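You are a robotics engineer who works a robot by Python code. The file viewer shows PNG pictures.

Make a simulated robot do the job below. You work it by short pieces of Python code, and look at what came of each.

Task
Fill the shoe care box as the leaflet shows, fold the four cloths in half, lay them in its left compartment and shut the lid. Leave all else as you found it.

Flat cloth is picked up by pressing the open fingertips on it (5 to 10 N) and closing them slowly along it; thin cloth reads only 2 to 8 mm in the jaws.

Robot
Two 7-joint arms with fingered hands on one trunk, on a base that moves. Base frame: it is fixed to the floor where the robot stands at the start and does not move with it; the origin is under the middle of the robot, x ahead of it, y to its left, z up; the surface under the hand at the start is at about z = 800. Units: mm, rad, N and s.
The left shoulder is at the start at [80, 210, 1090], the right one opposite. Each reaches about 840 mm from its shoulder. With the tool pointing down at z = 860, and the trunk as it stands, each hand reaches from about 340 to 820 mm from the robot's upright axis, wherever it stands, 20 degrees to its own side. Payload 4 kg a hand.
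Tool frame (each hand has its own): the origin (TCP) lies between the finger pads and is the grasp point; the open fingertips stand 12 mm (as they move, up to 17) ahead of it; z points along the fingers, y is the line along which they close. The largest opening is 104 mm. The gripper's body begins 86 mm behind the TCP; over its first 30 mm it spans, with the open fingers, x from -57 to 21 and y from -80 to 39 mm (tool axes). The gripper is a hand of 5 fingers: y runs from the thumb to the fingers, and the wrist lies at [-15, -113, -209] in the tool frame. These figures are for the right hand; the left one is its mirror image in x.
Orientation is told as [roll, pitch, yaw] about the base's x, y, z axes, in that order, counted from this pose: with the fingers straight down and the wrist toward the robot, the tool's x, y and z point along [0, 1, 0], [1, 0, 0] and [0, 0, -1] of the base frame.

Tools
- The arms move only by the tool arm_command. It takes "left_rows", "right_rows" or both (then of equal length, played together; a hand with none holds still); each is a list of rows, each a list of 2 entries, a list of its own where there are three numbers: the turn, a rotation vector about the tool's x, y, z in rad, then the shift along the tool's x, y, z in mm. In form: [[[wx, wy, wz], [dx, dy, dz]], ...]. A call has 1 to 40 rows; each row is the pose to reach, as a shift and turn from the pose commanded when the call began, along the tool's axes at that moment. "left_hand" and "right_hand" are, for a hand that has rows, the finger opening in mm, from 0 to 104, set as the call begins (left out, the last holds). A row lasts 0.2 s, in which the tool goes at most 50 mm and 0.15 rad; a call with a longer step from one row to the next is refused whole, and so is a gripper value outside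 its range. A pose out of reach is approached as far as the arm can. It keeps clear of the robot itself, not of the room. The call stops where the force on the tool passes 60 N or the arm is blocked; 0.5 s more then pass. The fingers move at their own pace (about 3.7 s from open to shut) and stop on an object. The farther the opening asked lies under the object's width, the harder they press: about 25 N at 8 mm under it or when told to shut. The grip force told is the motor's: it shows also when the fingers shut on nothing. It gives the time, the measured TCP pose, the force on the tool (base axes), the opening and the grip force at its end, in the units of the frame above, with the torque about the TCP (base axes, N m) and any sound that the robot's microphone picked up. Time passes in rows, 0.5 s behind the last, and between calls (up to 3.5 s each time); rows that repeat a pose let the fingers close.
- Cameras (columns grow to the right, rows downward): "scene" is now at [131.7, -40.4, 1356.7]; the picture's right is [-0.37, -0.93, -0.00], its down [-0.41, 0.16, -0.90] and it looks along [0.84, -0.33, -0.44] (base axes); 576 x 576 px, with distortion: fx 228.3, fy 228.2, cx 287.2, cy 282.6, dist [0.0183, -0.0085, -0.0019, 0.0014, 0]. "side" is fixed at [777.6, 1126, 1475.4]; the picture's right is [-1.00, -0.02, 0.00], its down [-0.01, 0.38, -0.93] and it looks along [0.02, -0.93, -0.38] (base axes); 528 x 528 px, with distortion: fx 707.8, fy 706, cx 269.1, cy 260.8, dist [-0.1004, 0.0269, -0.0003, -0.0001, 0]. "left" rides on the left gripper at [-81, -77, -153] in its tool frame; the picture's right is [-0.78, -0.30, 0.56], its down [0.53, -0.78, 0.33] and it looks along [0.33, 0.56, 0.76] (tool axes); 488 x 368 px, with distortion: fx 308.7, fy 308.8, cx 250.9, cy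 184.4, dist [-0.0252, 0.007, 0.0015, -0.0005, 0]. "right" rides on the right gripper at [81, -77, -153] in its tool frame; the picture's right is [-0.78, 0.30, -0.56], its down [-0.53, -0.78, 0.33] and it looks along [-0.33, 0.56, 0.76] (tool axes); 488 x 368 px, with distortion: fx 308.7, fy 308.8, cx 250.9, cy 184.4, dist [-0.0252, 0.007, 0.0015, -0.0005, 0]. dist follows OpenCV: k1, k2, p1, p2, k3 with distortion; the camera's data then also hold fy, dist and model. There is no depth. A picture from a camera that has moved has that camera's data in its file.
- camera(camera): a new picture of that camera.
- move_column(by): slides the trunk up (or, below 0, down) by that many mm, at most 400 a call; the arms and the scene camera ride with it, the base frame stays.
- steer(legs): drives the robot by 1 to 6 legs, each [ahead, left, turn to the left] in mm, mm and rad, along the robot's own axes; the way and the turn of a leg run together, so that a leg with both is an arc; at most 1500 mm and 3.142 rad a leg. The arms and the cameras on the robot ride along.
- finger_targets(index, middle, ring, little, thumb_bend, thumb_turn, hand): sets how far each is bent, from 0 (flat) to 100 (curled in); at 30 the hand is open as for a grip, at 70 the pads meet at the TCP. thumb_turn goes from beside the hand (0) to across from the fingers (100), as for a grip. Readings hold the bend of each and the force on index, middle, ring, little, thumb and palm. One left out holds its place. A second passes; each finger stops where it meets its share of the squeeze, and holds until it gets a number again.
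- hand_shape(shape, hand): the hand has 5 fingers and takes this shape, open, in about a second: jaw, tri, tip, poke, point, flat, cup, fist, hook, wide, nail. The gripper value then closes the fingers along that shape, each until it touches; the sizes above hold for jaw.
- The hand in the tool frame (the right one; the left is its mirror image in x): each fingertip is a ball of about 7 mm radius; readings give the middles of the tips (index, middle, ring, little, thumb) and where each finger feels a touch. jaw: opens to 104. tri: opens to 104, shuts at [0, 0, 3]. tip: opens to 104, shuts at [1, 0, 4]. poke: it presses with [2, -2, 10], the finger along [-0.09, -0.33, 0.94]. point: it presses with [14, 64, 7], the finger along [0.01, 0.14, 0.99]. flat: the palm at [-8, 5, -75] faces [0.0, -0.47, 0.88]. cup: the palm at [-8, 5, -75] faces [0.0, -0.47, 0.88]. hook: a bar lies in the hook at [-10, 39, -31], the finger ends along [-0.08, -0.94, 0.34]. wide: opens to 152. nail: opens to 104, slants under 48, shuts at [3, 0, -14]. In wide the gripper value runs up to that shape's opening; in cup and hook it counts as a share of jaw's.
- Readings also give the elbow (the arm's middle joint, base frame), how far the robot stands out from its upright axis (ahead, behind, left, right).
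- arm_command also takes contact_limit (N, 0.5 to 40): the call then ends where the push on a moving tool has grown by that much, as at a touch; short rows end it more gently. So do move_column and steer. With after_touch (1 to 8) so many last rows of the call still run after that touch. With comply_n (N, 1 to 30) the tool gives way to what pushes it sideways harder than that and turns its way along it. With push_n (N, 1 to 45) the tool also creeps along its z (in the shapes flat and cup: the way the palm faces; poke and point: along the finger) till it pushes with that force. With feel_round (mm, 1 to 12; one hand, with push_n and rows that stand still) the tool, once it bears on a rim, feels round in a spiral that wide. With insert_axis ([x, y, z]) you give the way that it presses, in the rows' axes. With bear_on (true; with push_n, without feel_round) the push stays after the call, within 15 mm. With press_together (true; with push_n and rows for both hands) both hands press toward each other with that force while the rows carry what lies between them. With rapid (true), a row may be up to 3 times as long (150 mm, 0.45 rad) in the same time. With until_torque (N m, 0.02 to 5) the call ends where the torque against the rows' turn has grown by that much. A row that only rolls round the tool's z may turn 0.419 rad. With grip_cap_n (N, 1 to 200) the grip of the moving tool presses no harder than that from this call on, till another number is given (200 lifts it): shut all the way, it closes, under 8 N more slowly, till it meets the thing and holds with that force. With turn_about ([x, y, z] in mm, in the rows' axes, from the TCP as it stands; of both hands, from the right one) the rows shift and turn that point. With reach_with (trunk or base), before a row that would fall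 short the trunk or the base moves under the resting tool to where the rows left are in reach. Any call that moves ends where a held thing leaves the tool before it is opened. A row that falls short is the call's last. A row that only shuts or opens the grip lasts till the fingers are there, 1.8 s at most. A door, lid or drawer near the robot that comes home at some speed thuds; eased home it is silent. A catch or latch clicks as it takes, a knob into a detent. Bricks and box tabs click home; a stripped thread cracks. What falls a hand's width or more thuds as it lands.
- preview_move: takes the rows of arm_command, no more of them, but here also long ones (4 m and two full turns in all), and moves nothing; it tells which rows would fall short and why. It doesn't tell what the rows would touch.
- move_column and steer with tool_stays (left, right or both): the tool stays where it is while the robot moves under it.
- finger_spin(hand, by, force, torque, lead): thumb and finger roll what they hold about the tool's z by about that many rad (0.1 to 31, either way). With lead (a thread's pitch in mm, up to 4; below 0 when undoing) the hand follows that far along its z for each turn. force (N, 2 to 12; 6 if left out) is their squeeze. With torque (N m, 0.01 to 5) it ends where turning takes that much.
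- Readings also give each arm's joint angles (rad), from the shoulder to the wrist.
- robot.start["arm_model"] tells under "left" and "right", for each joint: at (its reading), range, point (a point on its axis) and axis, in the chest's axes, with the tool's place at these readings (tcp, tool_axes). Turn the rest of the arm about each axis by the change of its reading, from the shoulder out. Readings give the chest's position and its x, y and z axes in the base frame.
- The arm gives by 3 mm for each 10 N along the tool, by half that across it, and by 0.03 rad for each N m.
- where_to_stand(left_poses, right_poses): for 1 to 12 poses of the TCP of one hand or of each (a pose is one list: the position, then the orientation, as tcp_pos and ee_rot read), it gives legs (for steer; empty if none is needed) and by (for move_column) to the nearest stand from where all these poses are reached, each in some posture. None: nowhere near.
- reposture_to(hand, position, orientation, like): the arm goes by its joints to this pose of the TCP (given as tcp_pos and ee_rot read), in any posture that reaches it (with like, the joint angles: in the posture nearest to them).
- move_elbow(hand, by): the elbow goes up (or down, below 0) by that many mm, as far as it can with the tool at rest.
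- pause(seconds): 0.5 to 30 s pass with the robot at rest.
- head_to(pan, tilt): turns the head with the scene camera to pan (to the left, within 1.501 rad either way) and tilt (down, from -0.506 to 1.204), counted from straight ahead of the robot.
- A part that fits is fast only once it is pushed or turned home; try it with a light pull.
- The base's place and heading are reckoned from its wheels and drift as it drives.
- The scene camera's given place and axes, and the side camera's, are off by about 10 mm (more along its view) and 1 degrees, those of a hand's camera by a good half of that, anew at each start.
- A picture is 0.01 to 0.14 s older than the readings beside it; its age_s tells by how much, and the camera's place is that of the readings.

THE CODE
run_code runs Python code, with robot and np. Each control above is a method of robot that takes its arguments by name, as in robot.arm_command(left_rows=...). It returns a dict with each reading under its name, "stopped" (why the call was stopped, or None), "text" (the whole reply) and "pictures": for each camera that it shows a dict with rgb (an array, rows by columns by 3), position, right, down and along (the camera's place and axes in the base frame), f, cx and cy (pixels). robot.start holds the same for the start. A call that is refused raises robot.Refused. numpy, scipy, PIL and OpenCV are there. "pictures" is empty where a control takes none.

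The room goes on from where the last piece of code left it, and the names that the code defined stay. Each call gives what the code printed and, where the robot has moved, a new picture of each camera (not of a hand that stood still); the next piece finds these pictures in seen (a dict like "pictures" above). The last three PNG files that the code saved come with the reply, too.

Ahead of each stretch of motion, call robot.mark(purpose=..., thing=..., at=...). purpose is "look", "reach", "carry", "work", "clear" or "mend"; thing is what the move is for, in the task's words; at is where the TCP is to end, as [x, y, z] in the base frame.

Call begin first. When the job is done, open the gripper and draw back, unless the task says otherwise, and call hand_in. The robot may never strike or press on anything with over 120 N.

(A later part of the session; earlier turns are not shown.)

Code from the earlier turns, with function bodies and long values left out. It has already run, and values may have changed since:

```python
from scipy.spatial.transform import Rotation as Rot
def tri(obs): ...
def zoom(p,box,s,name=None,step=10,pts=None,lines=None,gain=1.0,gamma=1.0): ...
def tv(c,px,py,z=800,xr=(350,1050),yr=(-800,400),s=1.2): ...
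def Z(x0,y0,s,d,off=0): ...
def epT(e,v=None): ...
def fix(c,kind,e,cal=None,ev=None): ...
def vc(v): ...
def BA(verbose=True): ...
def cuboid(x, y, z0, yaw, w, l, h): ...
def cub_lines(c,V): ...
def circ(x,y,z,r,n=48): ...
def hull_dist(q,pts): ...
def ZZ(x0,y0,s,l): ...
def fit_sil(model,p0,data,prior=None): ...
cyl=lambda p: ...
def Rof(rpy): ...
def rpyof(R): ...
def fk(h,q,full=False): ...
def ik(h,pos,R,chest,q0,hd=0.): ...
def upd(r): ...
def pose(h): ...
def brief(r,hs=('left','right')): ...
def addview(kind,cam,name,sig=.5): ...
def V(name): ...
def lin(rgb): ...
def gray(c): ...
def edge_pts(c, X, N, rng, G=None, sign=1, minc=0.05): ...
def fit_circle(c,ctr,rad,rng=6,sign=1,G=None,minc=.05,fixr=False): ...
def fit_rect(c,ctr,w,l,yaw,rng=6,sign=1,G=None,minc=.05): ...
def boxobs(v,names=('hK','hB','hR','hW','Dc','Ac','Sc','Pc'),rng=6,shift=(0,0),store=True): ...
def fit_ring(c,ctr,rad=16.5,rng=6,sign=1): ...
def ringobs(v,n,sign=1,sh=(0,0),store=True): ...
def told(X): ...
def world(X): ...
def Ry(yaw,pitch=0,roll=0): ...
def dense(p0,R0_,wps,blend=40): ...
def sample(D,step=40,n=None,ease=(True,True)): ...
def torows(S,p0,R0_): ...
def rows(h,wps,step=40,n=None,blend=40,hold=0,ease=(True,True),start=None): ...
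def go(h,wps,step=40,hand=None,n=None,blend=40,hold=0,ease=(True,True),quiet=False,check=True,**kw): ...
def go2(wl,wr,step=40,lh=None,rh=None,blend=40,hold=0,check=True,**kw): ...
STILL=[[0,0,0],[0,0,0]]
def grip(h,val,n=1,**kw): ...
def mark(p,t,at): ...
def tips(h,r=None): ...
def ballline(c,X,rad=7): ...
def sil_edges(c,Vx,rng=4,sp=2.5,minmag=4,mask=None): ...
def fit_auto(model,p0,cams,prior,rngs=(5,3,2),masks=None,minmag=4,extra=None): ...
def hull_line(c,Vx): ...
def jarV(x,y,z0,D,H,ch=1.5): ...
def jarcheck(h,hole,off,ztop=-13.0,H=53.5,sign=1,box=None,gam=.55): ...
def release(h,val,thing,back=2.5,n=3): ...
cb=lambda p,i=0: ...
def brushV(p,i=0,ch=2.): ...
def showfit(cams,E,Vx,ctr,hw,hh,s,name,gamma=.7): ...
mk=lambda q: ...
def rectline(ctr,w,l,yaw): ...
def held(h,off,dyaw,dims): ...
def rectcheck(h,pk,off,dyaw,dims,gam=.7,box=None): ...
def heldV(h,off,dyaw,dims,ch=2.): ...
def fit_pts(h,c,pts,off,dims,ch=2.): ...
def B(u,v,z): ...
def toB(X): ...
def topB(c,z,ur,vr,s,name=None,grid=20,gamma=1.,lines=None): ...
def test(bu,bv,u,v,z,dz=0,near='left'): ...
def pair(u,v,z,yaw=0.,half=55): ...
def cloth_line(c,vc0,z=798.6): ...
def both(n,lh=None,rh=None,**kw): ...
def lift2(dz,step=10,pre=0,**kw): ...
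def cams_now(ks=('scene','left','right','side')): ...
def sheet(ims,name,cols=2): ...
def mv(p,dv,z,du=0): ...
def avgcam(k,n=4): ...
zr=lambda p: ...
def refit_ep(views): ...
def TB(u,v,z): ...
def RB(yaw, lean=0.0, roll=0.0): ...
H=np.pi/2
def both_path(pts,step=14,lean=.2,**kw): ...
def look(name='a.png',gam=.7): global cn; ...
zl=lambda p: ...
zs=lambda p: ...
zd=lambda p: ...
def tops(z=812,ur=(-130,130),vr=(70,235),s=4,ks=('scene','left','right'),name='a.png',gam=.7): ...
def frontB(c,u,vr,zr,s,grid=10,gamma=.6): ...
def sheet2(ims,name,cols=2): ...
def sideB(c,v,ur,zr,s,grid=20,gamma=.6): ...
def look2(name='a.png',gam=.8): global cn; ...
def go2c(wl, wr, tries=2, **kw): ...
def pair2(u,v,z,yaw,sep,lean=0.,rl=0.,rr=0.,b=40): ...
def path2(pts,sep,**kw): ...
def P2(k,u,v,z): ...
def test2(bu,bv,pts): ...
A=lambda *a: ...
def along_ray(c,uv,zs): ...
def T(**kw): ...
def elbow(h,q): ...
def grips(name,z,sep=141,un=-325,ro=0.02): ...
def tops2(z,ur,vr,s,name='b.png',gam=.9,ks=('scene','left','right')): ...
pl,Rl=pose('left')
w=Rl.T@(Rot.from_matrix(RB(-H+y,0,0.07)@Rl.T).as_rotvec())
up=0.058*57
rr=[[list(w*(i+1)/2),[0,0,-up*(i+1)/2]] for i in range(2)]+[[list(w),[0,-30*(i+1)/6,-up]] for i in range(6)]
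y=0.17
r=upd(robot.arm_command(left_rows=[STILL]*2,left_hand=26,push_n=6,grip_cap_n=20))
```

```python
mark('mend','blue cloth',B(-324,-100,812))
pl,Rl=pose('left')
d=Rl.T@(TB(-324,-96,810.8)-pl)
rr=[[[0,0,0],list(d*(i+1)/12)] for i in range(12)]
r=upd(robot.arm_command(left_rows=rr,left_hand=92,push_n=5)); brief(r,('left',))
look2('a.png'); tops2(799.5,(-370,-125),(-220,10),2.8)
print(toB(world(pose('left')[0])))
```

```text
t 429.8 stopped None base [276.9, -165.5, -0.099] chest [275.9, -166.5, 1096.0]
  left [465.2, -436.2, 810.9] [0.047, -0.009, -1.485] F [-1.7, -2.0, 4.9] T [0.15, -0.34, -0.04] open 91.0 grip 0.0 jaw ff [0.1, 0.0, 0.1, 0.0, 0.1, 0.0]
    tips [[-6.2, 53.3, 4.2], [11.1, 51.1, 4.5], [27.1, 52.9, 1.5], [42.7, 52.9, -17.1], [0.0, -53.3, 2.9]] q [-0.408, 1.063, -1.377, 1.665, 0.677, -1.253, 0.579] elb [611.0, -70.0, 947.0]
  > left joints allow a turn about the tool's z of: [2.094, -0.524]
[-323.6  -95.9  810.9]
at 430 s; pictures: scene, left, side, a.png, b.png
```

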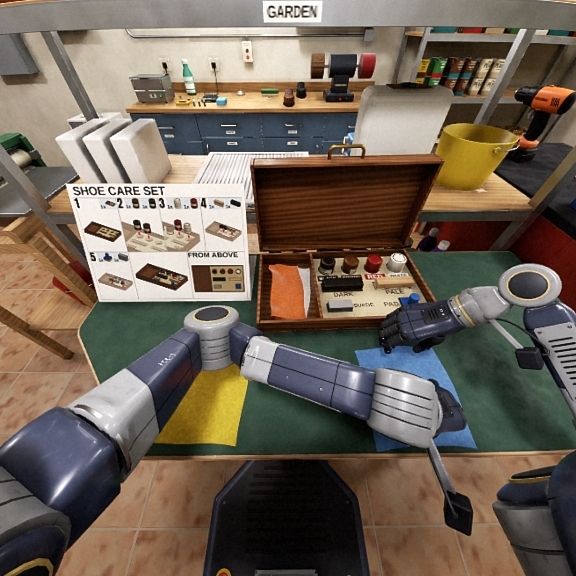

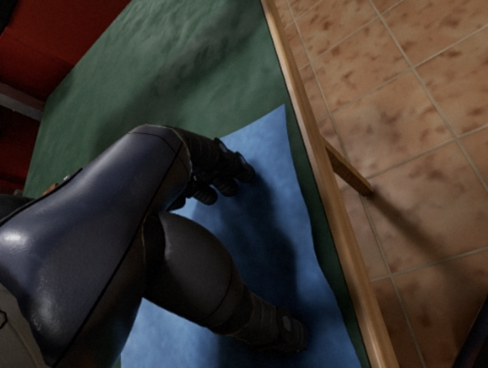

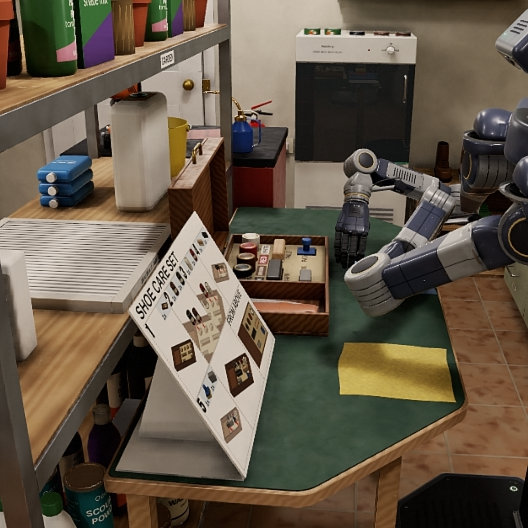

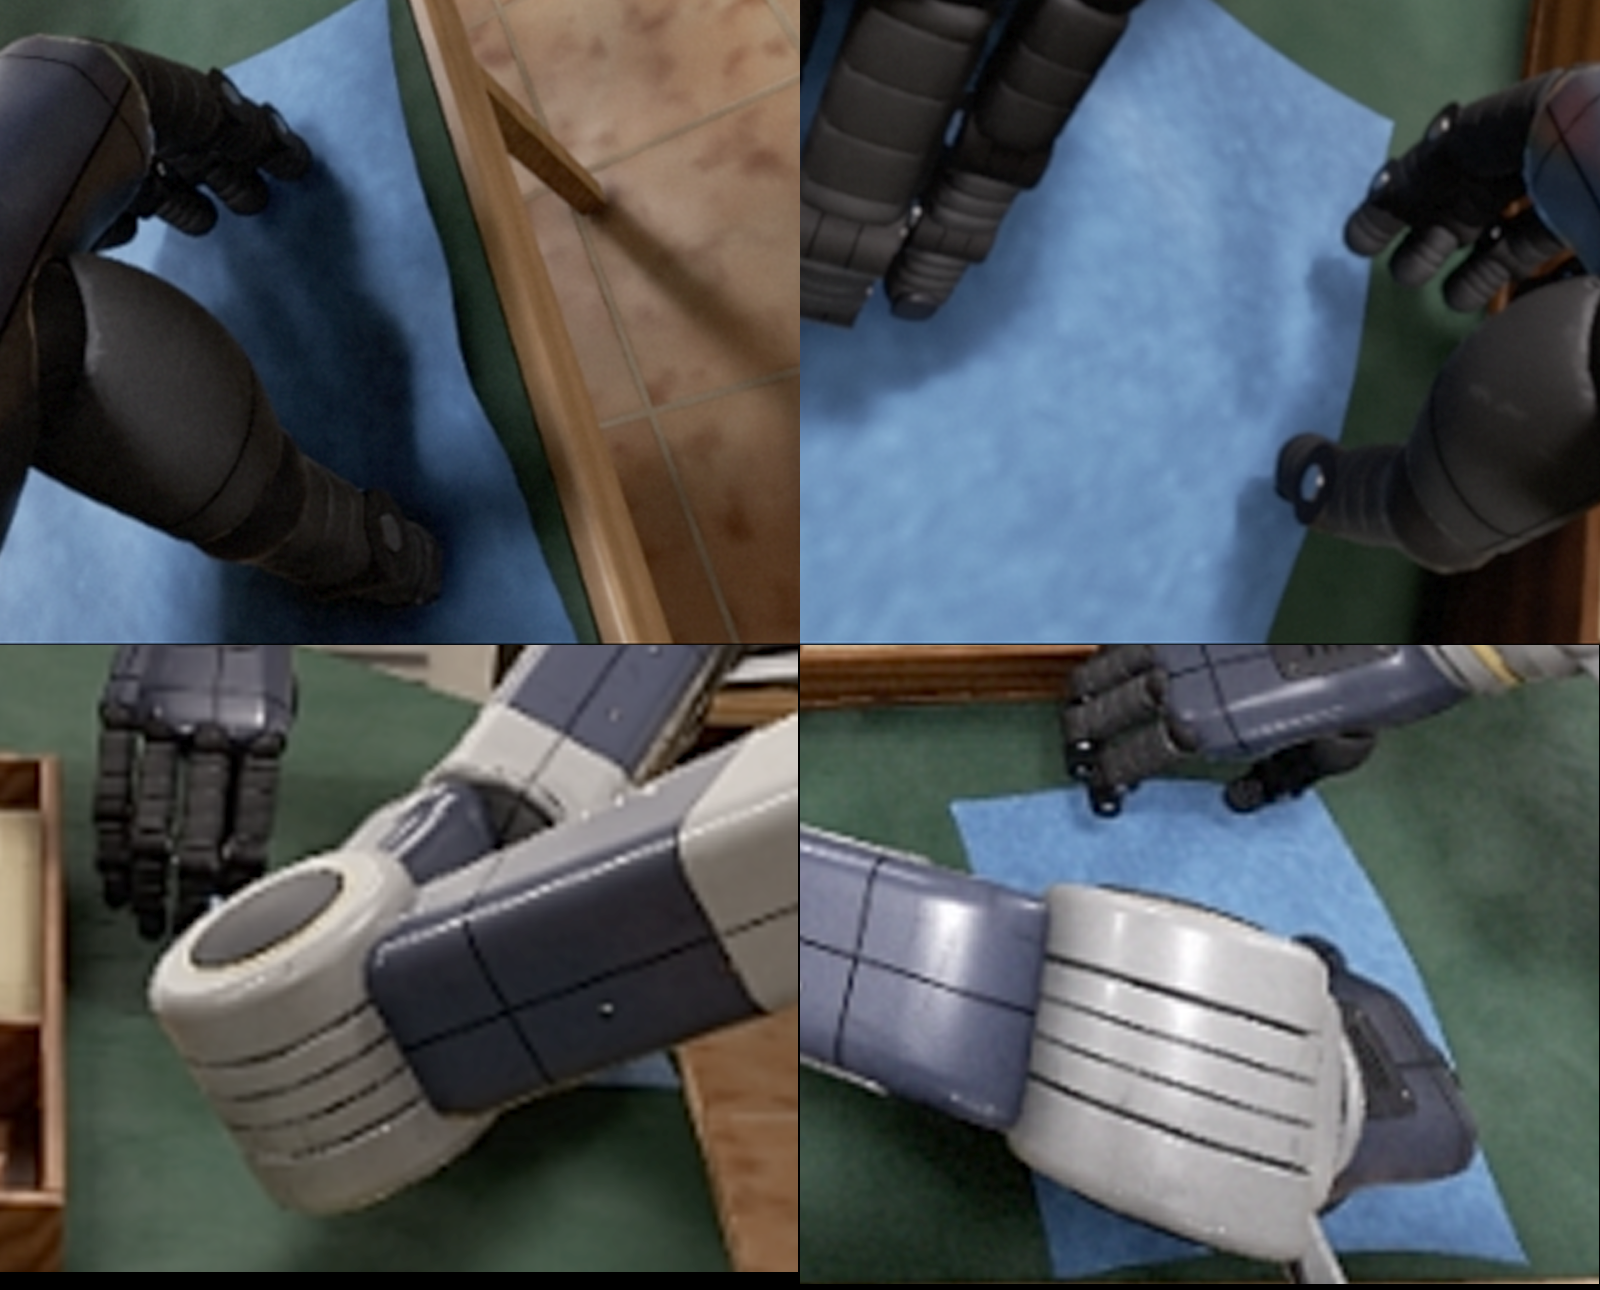

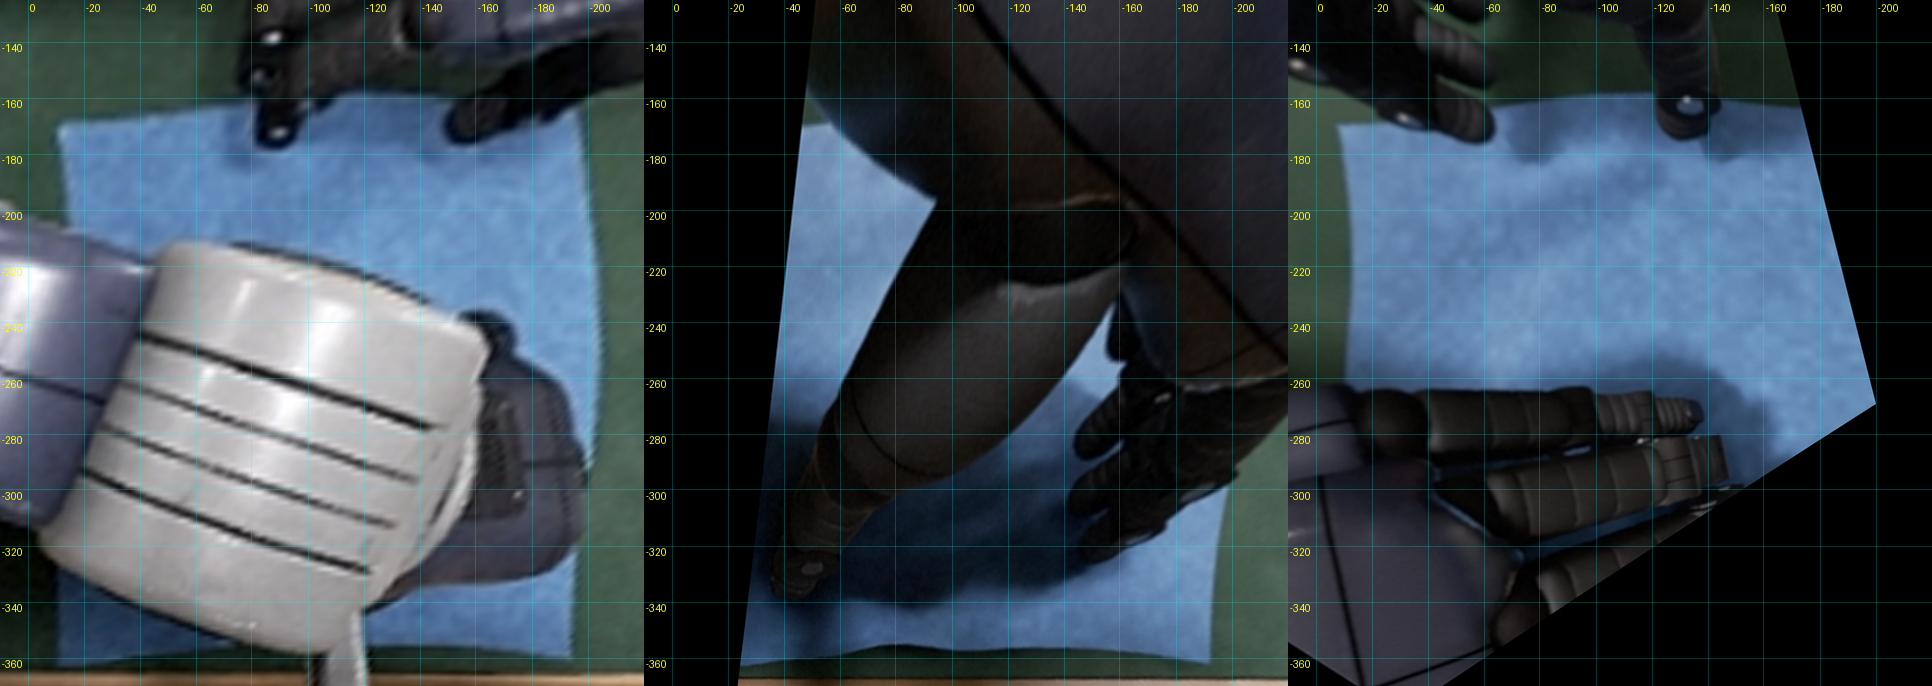

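```python
mark('reach','blue cloth',B(-330,-104,813))
y=0.1
r=go('left',[(TB(-324,-96,828),RB(-H+.15,0.05,0.01),6),(TB(-330,-103.5,825),RB(-H+y,0.05,0.0))],n=7,hand=28,hold=5)
if r['stopped']: r=go('left',[(TB(-330,-103.5,825),RB(-H+y,0.05,0.0))],n=5,hold=5)
cn=cams_now(); tops2(799.5,(-370,-125),(-220,10),2.8)
print(toB(world(pose('left')[0])))
```

```text
rows 12
t 432.5 stopped None base [276.9, -165.4, -0.099] chest [276.1, -166.5, 1096.0]
  left [457.9, -442.6, 823.7] [0.051, -0.004, -1.553] F [-0.9, -0.1, -0.5] T [-0.01, -0.07, -0.12] open 29.6 grip 0.1 jaw ff [0.0, 0.0, 0.0, 0.0, 0.0, 0.0]
    tips [[-6.3, 20.7, 4.2], [11.2, 20.9, 3.4], [27.0, 22.3, 0.4], [42.0, 23.7, -12.5], [-0.4, -21.1, 2.0]] q [-0.438, 1.098, -1.347, 1.646, 0.744, -1.255, 0.51] elb [612.0, -80.0, 955.0]
  > left joints allow a turn about the tool's z of: [2.094, -0.349]
[-330.3 -102.9  823.7]
at 433 s; pictures: scene, left, side, b.png
```

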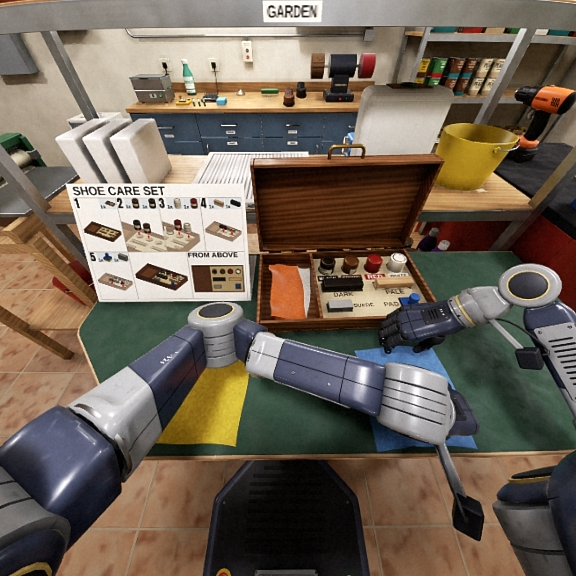

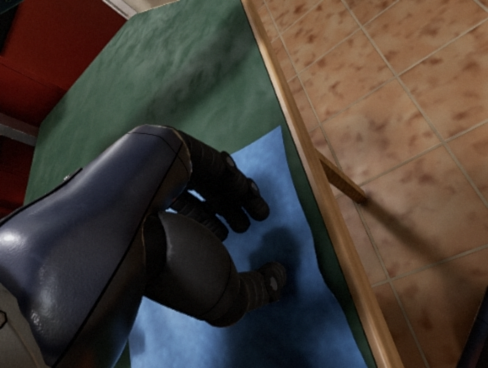

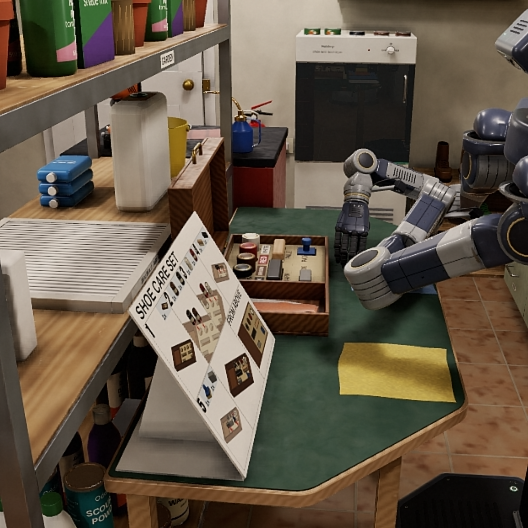

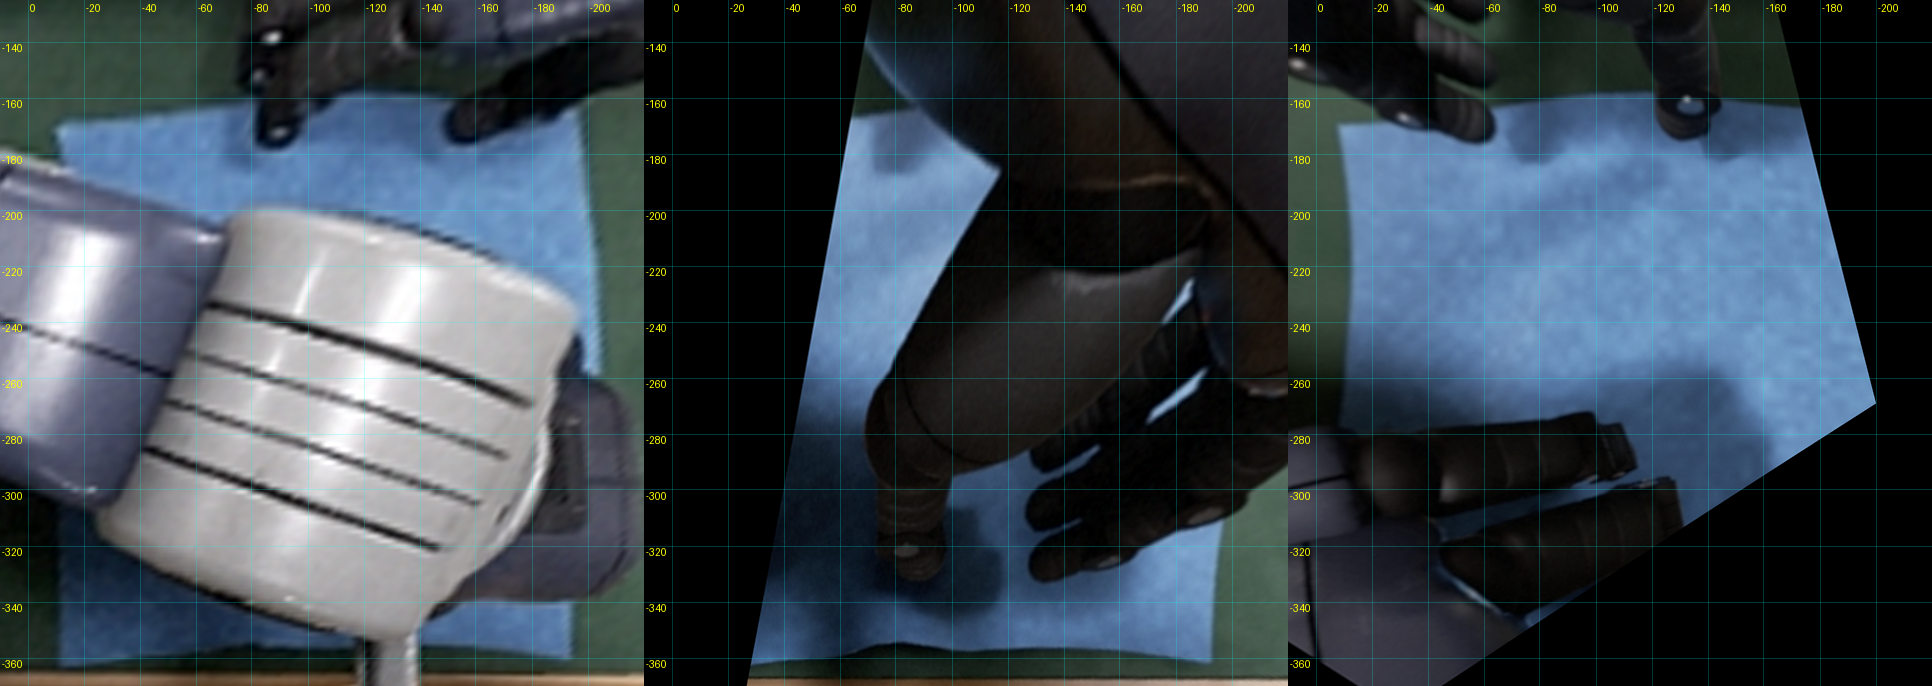

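```python
r=go('left',[(TB(-330,-104.3,813.3),RB(-H+y,0.05,-0.02))],n=3)
mark('work','blue cloth',B(-330,-104,836))
r=upd(robot.arm_command(left_rows=[STILL]*3,push_n=7)); brief(r,('left',))
r=upd(robot.arm_command(left_rows=[STILL]*2,left_hand=14,push_n=7,grip_cap_n=20)); brief(r,('left',))
look2('a.png'); tops2(799.5,(-370,-125),(-220,10),2.8)
print(toB(world(pose('left')[0])))
```

```text
rows 3
t 433.5 stopped None base [276.9, -165.4, -0.099] chest [276.2, -166.4, 1096.0]
  left [458.8, -444.1, 812.9] [0.051, 0.016, -1.555] F [-0.5, 0.0, 1.8] T [0.12, -0.07, -0.06] open 29.6 grip 0.1 jaw ff [0.1, 0.0, 0.0, 0.0, 0.0, 0.0]
    tips [[-6.3, 20.7, 4.2], [10.7, 20.9, 4.1], [27.0, 22.3, 0.4], [42.0, 23.7, -12.5], [-0.4, -21.1, 2.0]] q [-0.449, 1.087, -1.354, 1.614, 0.745, -1.246, 0.496] elb [609.0, -81.0, 953.0]
  > left joints allow a turn about the tool's z of: [1.92, -0.349]
t 434.3 stopped None base [276.9, -165.4, -0.097] chest [276.0, -166.2, 1096.1]
  left [458.7, -444.7, 812.2] [0.051, 0.01, -1.553] F [-1.1, -1.0, 5.7] T [0.09, -0.17, 0.0] open 29.8 grip 0.1 jaw ff [0.1, 0.0, 0.0, 0.0, 0.1, 0.0]
    tips [[-6.3, 20.7, 4.2], [10.7, 20.9, 4.1], [27.0, 22.3, 0.4], [42.0, 23.7, -12.5], [-0.4, -21.1, 2.0]] q [-0.447, 1.082, -1.356, 1.614, 0.738, -1.239, 0.497] elb [609.0, -81.0, 952.0]
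  > left joints allow a turn about the tool's z of: [1.92, -0.349]
t 436.3 stopped stopped in row 2 (left hand): the held thing left the tool; the commanded pose is now the measured one base [276.9, -165.4, -0.097] chest [276.0, -165.8, 1096.1]
  left [458.3, -443.3, 811.9] [0.049, 0.014, -1.555] F [-0.7, 2.7, 4.9] T [-0.1, -0.06, -0.14] open 12.6 grip 0.0 jaw ff [0.0, 0.0, 0.0, 0.1, 0.1, 0.1]
    tips [[-6.0, 12.1, 3.8], [11.4, 13.8, 4.5], [27.2, 15.8, 1.1], [42.3, 16.3, -12.2], [0.1, -14.2, 3.4]] q [-0.447, 1.082, -1.354, 1.616, 0.742, -1.243, 0.496] elb [609.0, -81.0, 952.0]
  > left joints allow a turn about the tool's z of: [1.92, -0.349]
  > stopped in row 2 (left hand): the held thing left the tool; the commanded pose is now the measured one
[-329.9 -103.5  811.9]
at 436 s; pictures: scene, left, side, a.png, b.png
```

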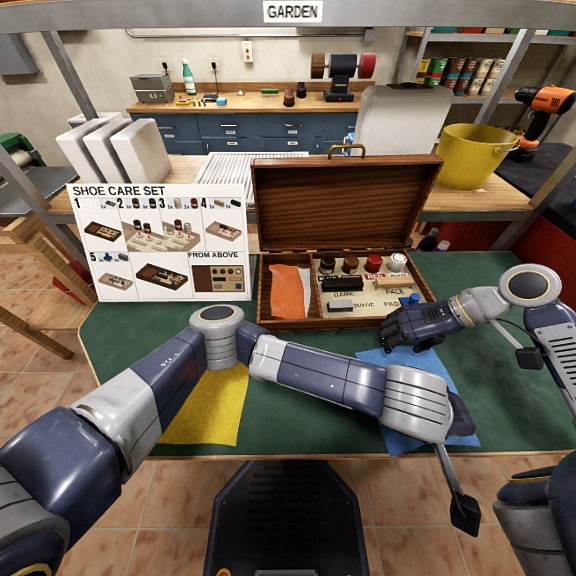

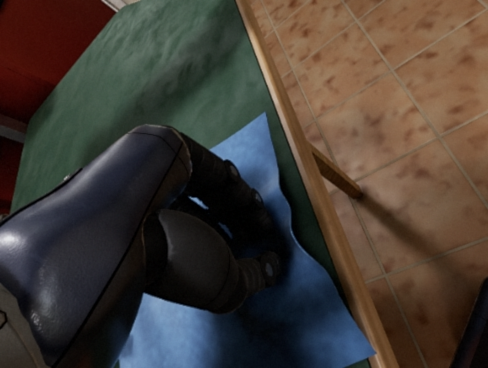

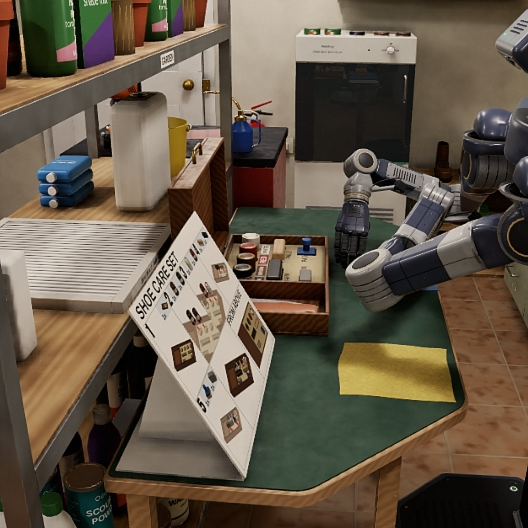

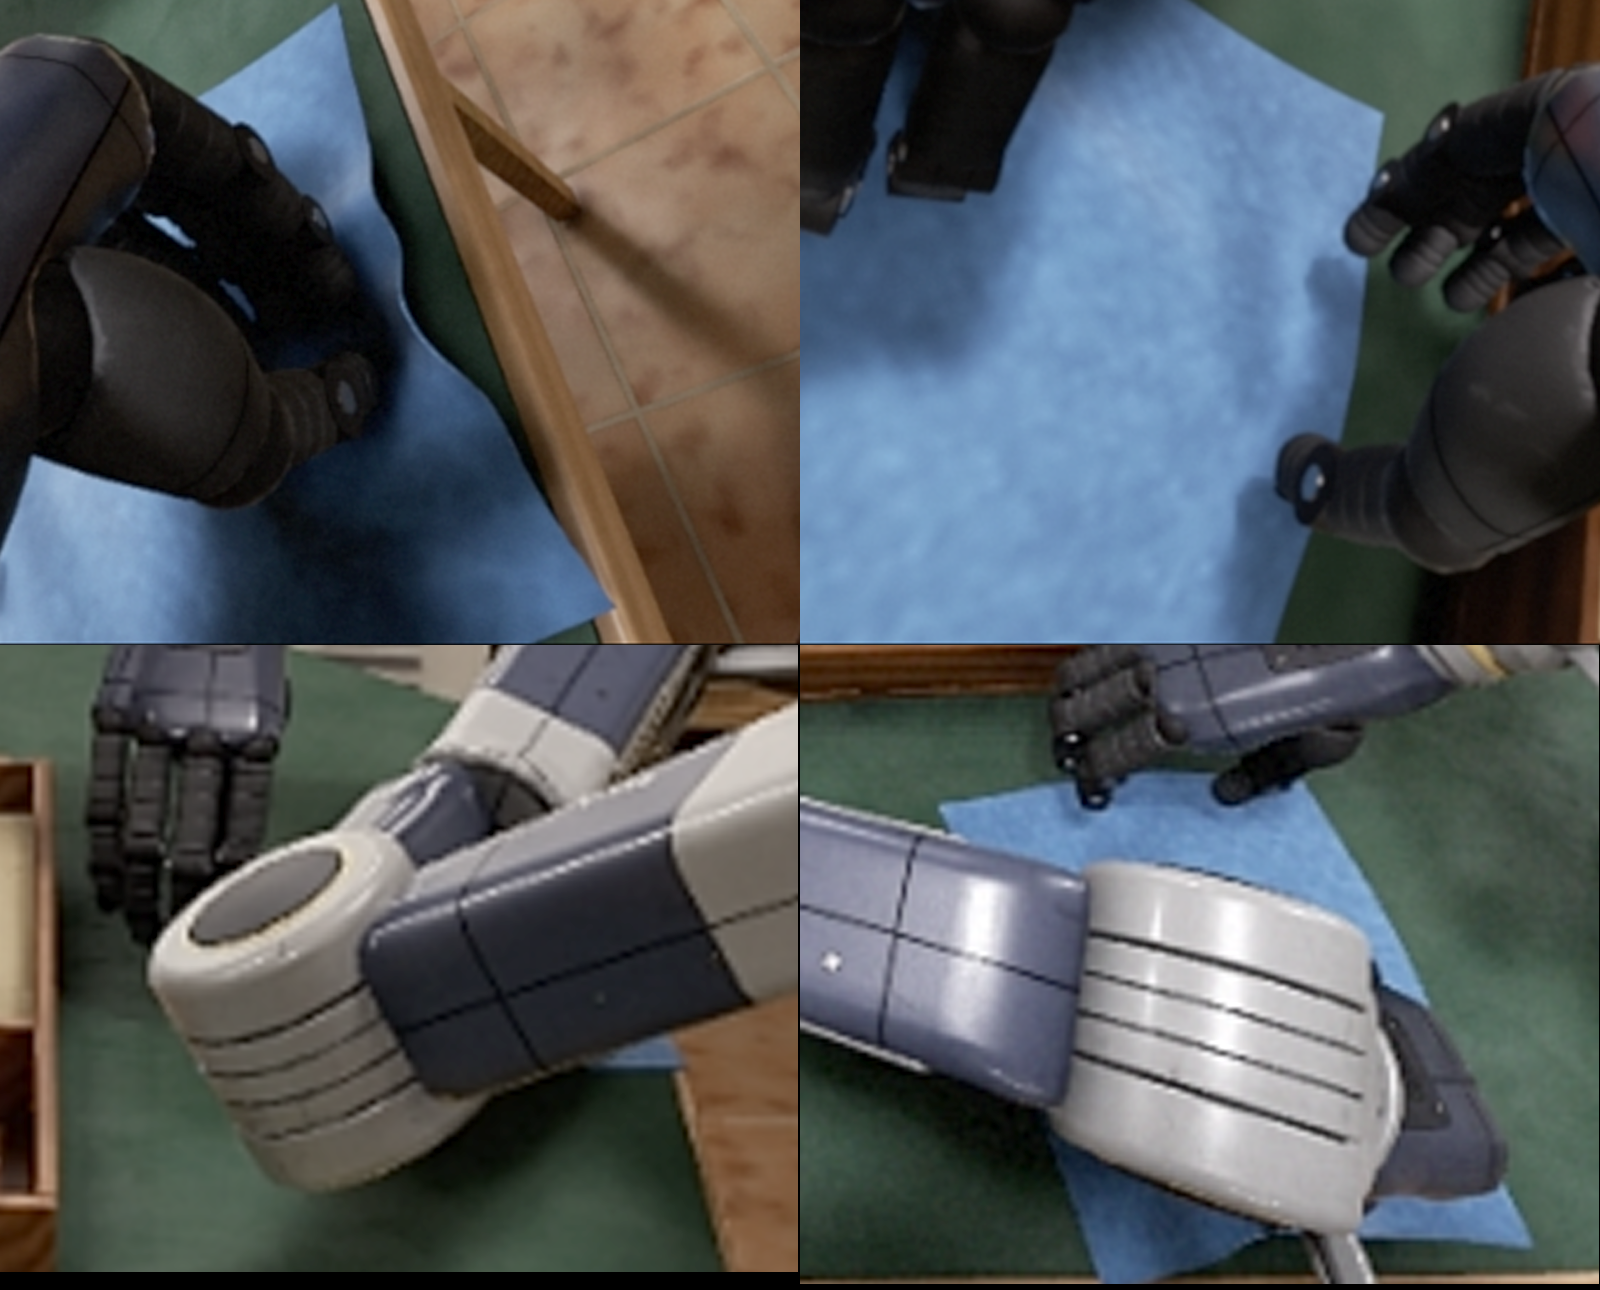

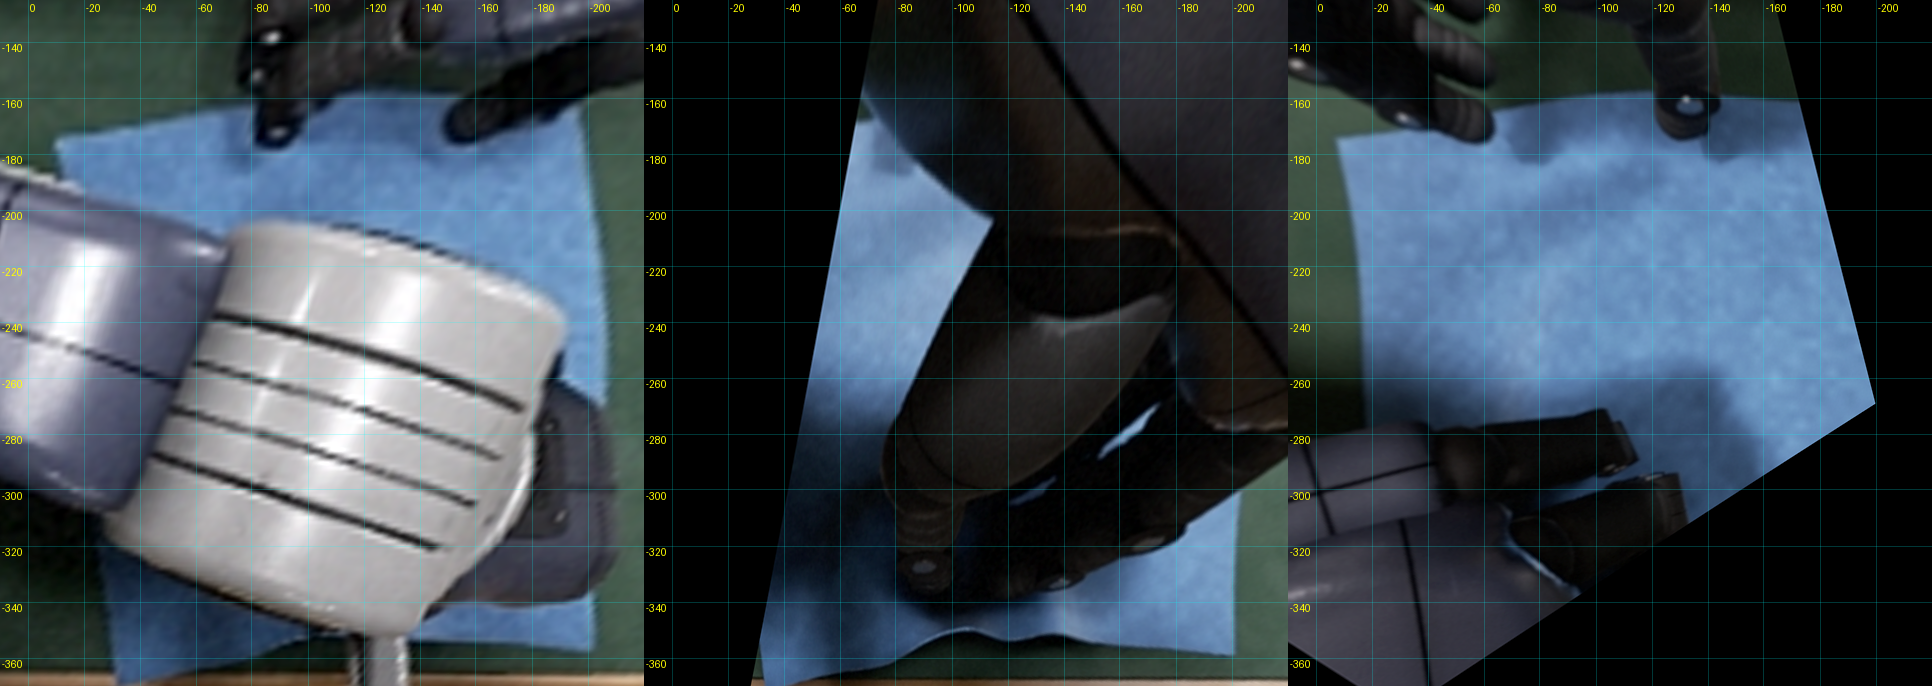

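```python
mark('mend','blue cloth',B(-331,-122,813))
r=go('left',[(TB(-330,-104,827),RB(-H+y,0.05,0.0))],n=3)
if r['stopped']: r=go('left',[(TB(-330,-104,827),RB(-H+y,0.05,0.0))],n=2)
r=go('left',[(TB(-330,-121,825),RB(-H+y+.04,0.05,0.0))],n=4,hand=26,hold=1)
look2('a.png'); tops2(799.5,(-370,-125),(-220,10),2.8)
print(toB(world(pose('left')[0])))
```

```text
rows 3
t 437.3 stopped None base [276.9, -165.5, -0.099] chest [276.1, -166.5, 1096.0]
  left [458.9, -444.3, 826.0] [0.051, -0.003, -1.555] F [-0.7, -0.3, -1.7] T [-0.16, -0.01, -0.08] open 13.6 grip 0.0 jaw ff [0.0, 0.1, 0.1, 0.0, 0.1, 0.0]
    tips [[-5.7, 15.2, 5.0], [11.4, 13.8, 4.5], [27.2, 15.8, 1.1], [43.1, 17.7, -12.1], [0.0, -15.2, 3.1]] q [-0.443, 1.098, -1.333, 1.639, 0.747, -1.26, 0.497] elb [611.0, -81.0, 955.0]
  > left joints allow a turn about the tool's z of: [2.094, -0.349]
rows 5
t 438.3 stopped None base [276.9, -165.4, -0.097] chest [276.1, -166.6, 1096.0]
  left [456.3, -461.0, 824.6] [0.047, -0.005, -1.517] F [0.2, 0.2, 0.1] T [-0.08, 0.16, -0.11] open 23.2 grip 0.0 jaw ff [0.0, 0.1, 0.0, 0.0, 0.0, 0.0]
    tips [[-5.2, 20.4, 3.7], [10.9, 20.0, 3.8], [27.0, 21.0, 0.3], [41.9, 23.1, -12.3], [0.3, -20.7, 2.7]] q [-0.504, 1.107, -1.316, 1.576, 0.723, -1.257, 0.538] elb [604.0, -96.0, 957.0]
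  > left joints allow a turn about the tool's z of: [1.92, -0.175]
[-330.4 -121.3  824.6]
at 438 s; pictures: scene, left, side, a.png, b.png
```

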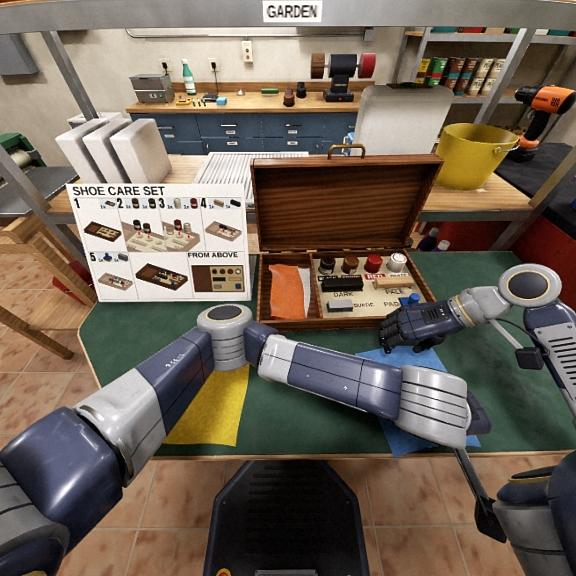

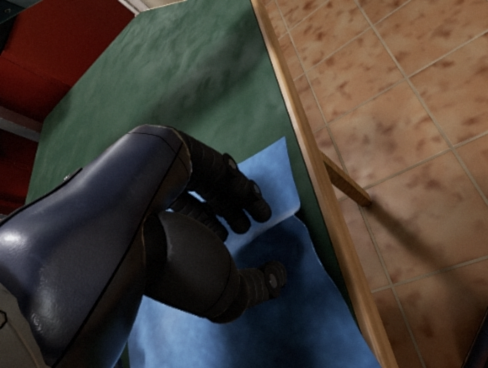

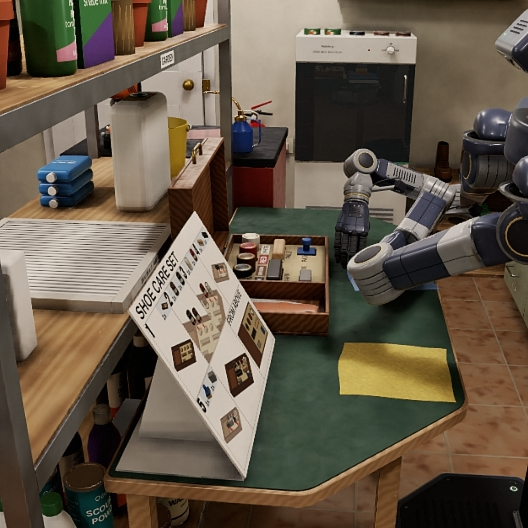

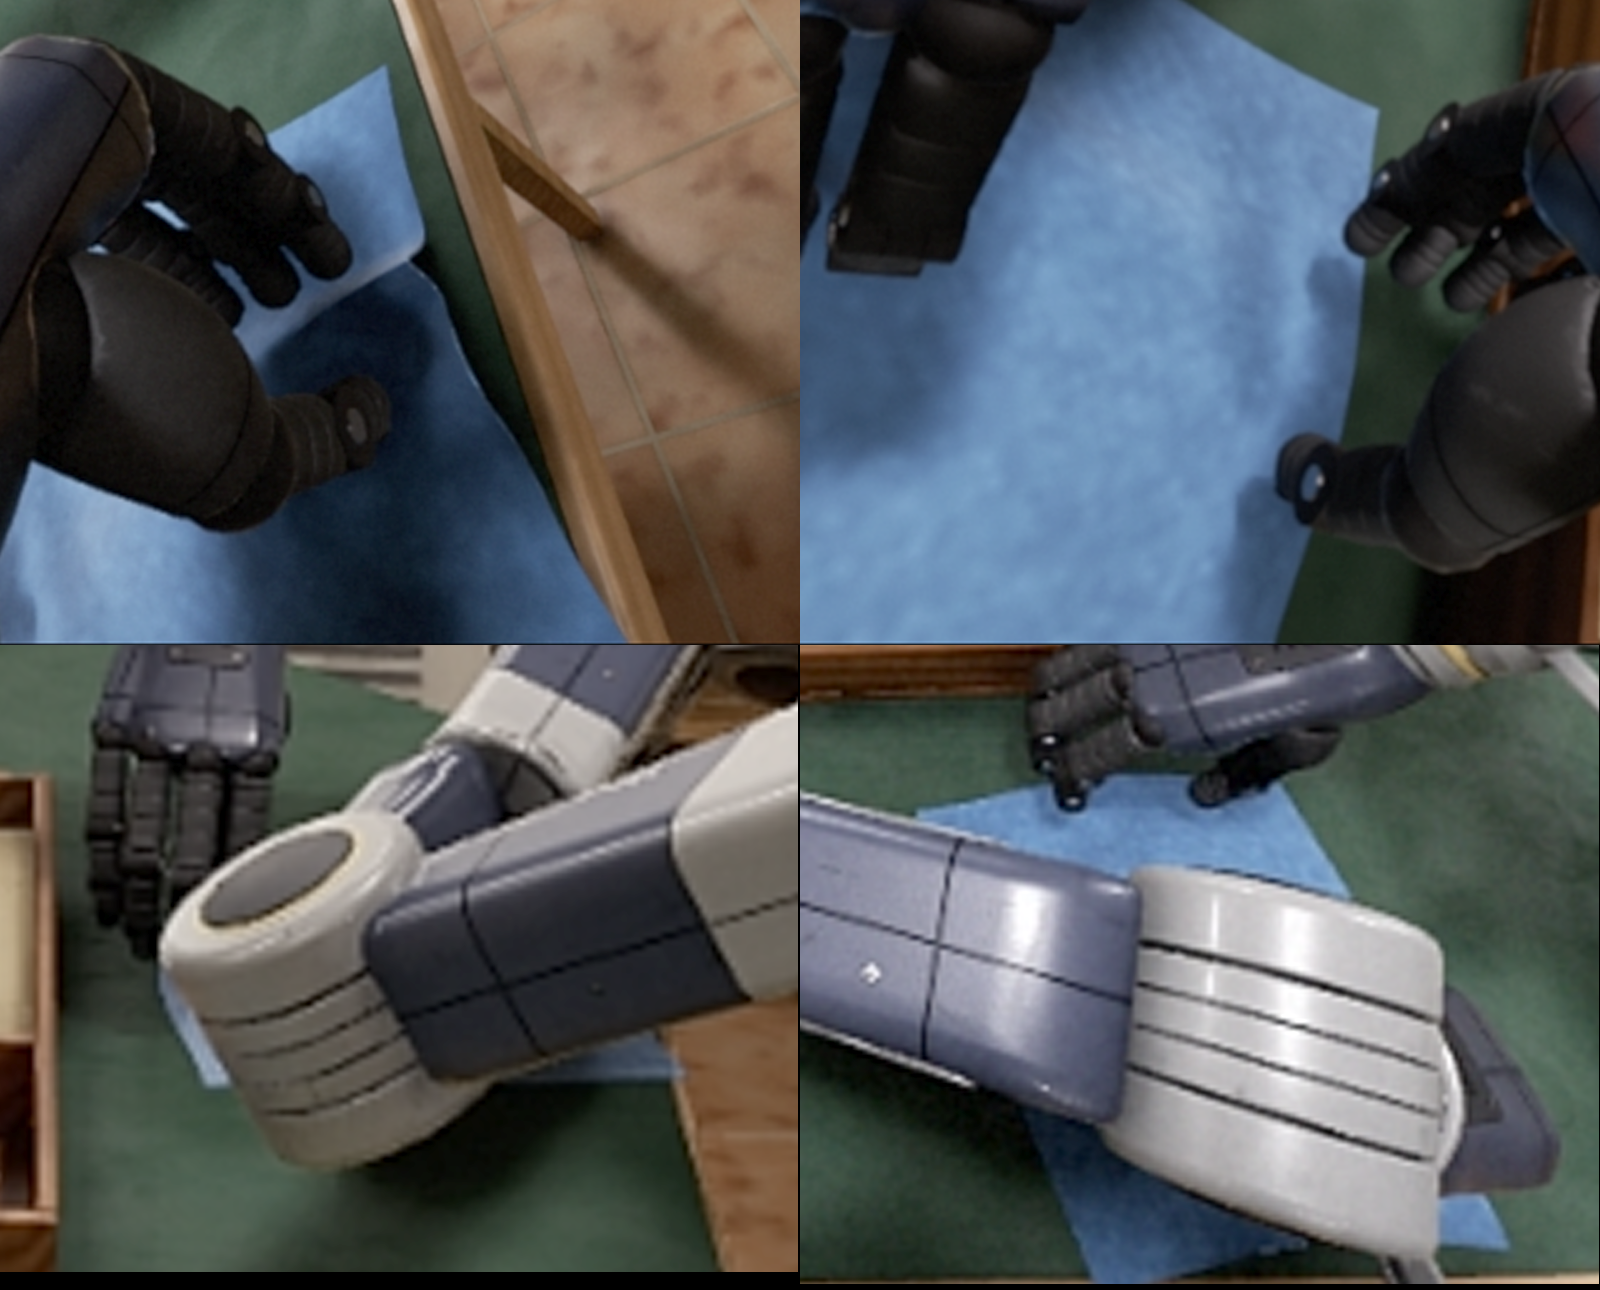

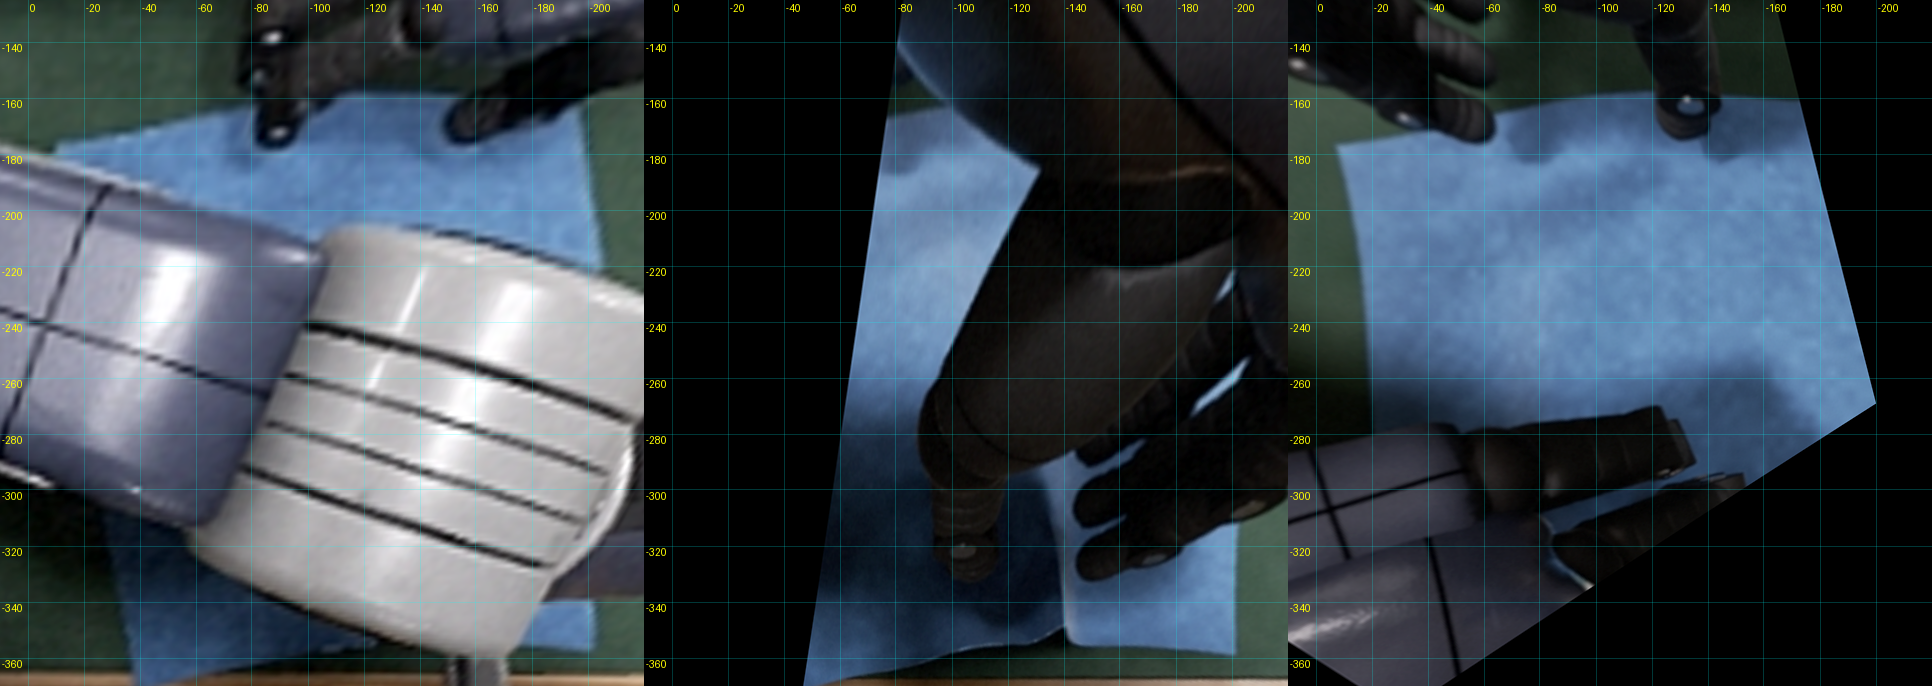

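```python
y=0.12
r=go('left',[(TB(-333,-124,813.3),RB(-H+y,0.03,0.0))],n=3)
r=upd(robot.arm_command(left_rows=[STILL]*2,push_n=6)); brief(r,('left',))
rr=[[[0,0,0],[0,-15*(i+1)/6,0]] for i in range(6)]
r=upd(robot.arm_command(left_rows=rr,left_hand=56,push_n=5)); brief(r,('left',))
look2('a.png'); tops2(799.5,(-380,-135),(-220,10),2.8)
print(toB(world(pose('left')[0])))
```

```text
rows 3
t 439.4 stopped None base [276.9, -165.4, -0.099] chest [276.1, -166.5, 1096.0]
  left [453.5, -463.6, 813.8] [0.035, -0.01, -1.534] F [-0.7, -0.4, 0.9] T [0.02, -0.02, -0.01] open 23.2 grip 0.0 jaw ff [0.0, 0.1, 0.1, 0.1, 0.0, 0.1]
    tips [[-5.2, 20.4, 3.7], [10.9, 20.0, 3.8], [27.0, 21.0, 0.3], [41.9, 23.1, -12.3], [0.3, -20.7, 2.7]] q [-0.501, 1.08, -1.325, 1.559, 0.719, -1.216, 0.515] elb [602.0, -93.0, 951.0]
  > left joints allow a turn about the tool's z of: [1.745, -0.349]
t 440.3 stopped None base [276.9, -165.4, -0.099] chest [276.0, -166.3, 1096.1]
  left [453.6, -463.8, 812.3] [0.033, -0.011, -1.532] F [-1.2, 0.8, 4.1] T [-0.1, -0.03, -0.05] open 24.4 grip 0.1 jaw ff [0.0, 0.0, 0.0, 0.1, 0.0, 0.0]
    tips [[-5.1, 19.8, 4.4], [10.9, 20.0, 3.8], [27.0, 21.0, 0.3], [41.9, 23.1, -12.3], [0.3, -20.7, 2.7]] q [-0.501, 1.079, -1.326, 1.557, 0.716, -1.215, 0.517] elb [601.0, -93.0, 950.0]
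  > left joints allow a turn about the tool's z of: [1.745, -0.349]
t 442.0 stopped None base [276.9, -165.4, -0.099] chest [276.0, -166.5, 1096.0]
  left [453.4, -449.6, 811.2] [0.035, -0.014, -1.532] F [-0.7, -3.7, 3.9] T [0.03, -0.25, -0.03] open 33.2 grip 2.4 jaw ff [0.0, 0.0, 0.0, 0.1, 0.0, 0.0]
    tips [[-5.8, 24.5, 2.7], [10.9, 21.0, 3.3], [27.4, 18.6, 0.3], [43.0, 21.5, -11.8], [0.0, -18.0, 1.2]] q [-0.459, 1.054, -1.34, 1.618, 0.696, -1.232, 0.525] elb [604.0, -81.0, 944.0]
  > left joints allow a turn about the tool's z of: [1.92, -0.349]
[-334.2 -110.2  811.2]
at 442 s; pictures: scene, left, side, a.png, b.png
```

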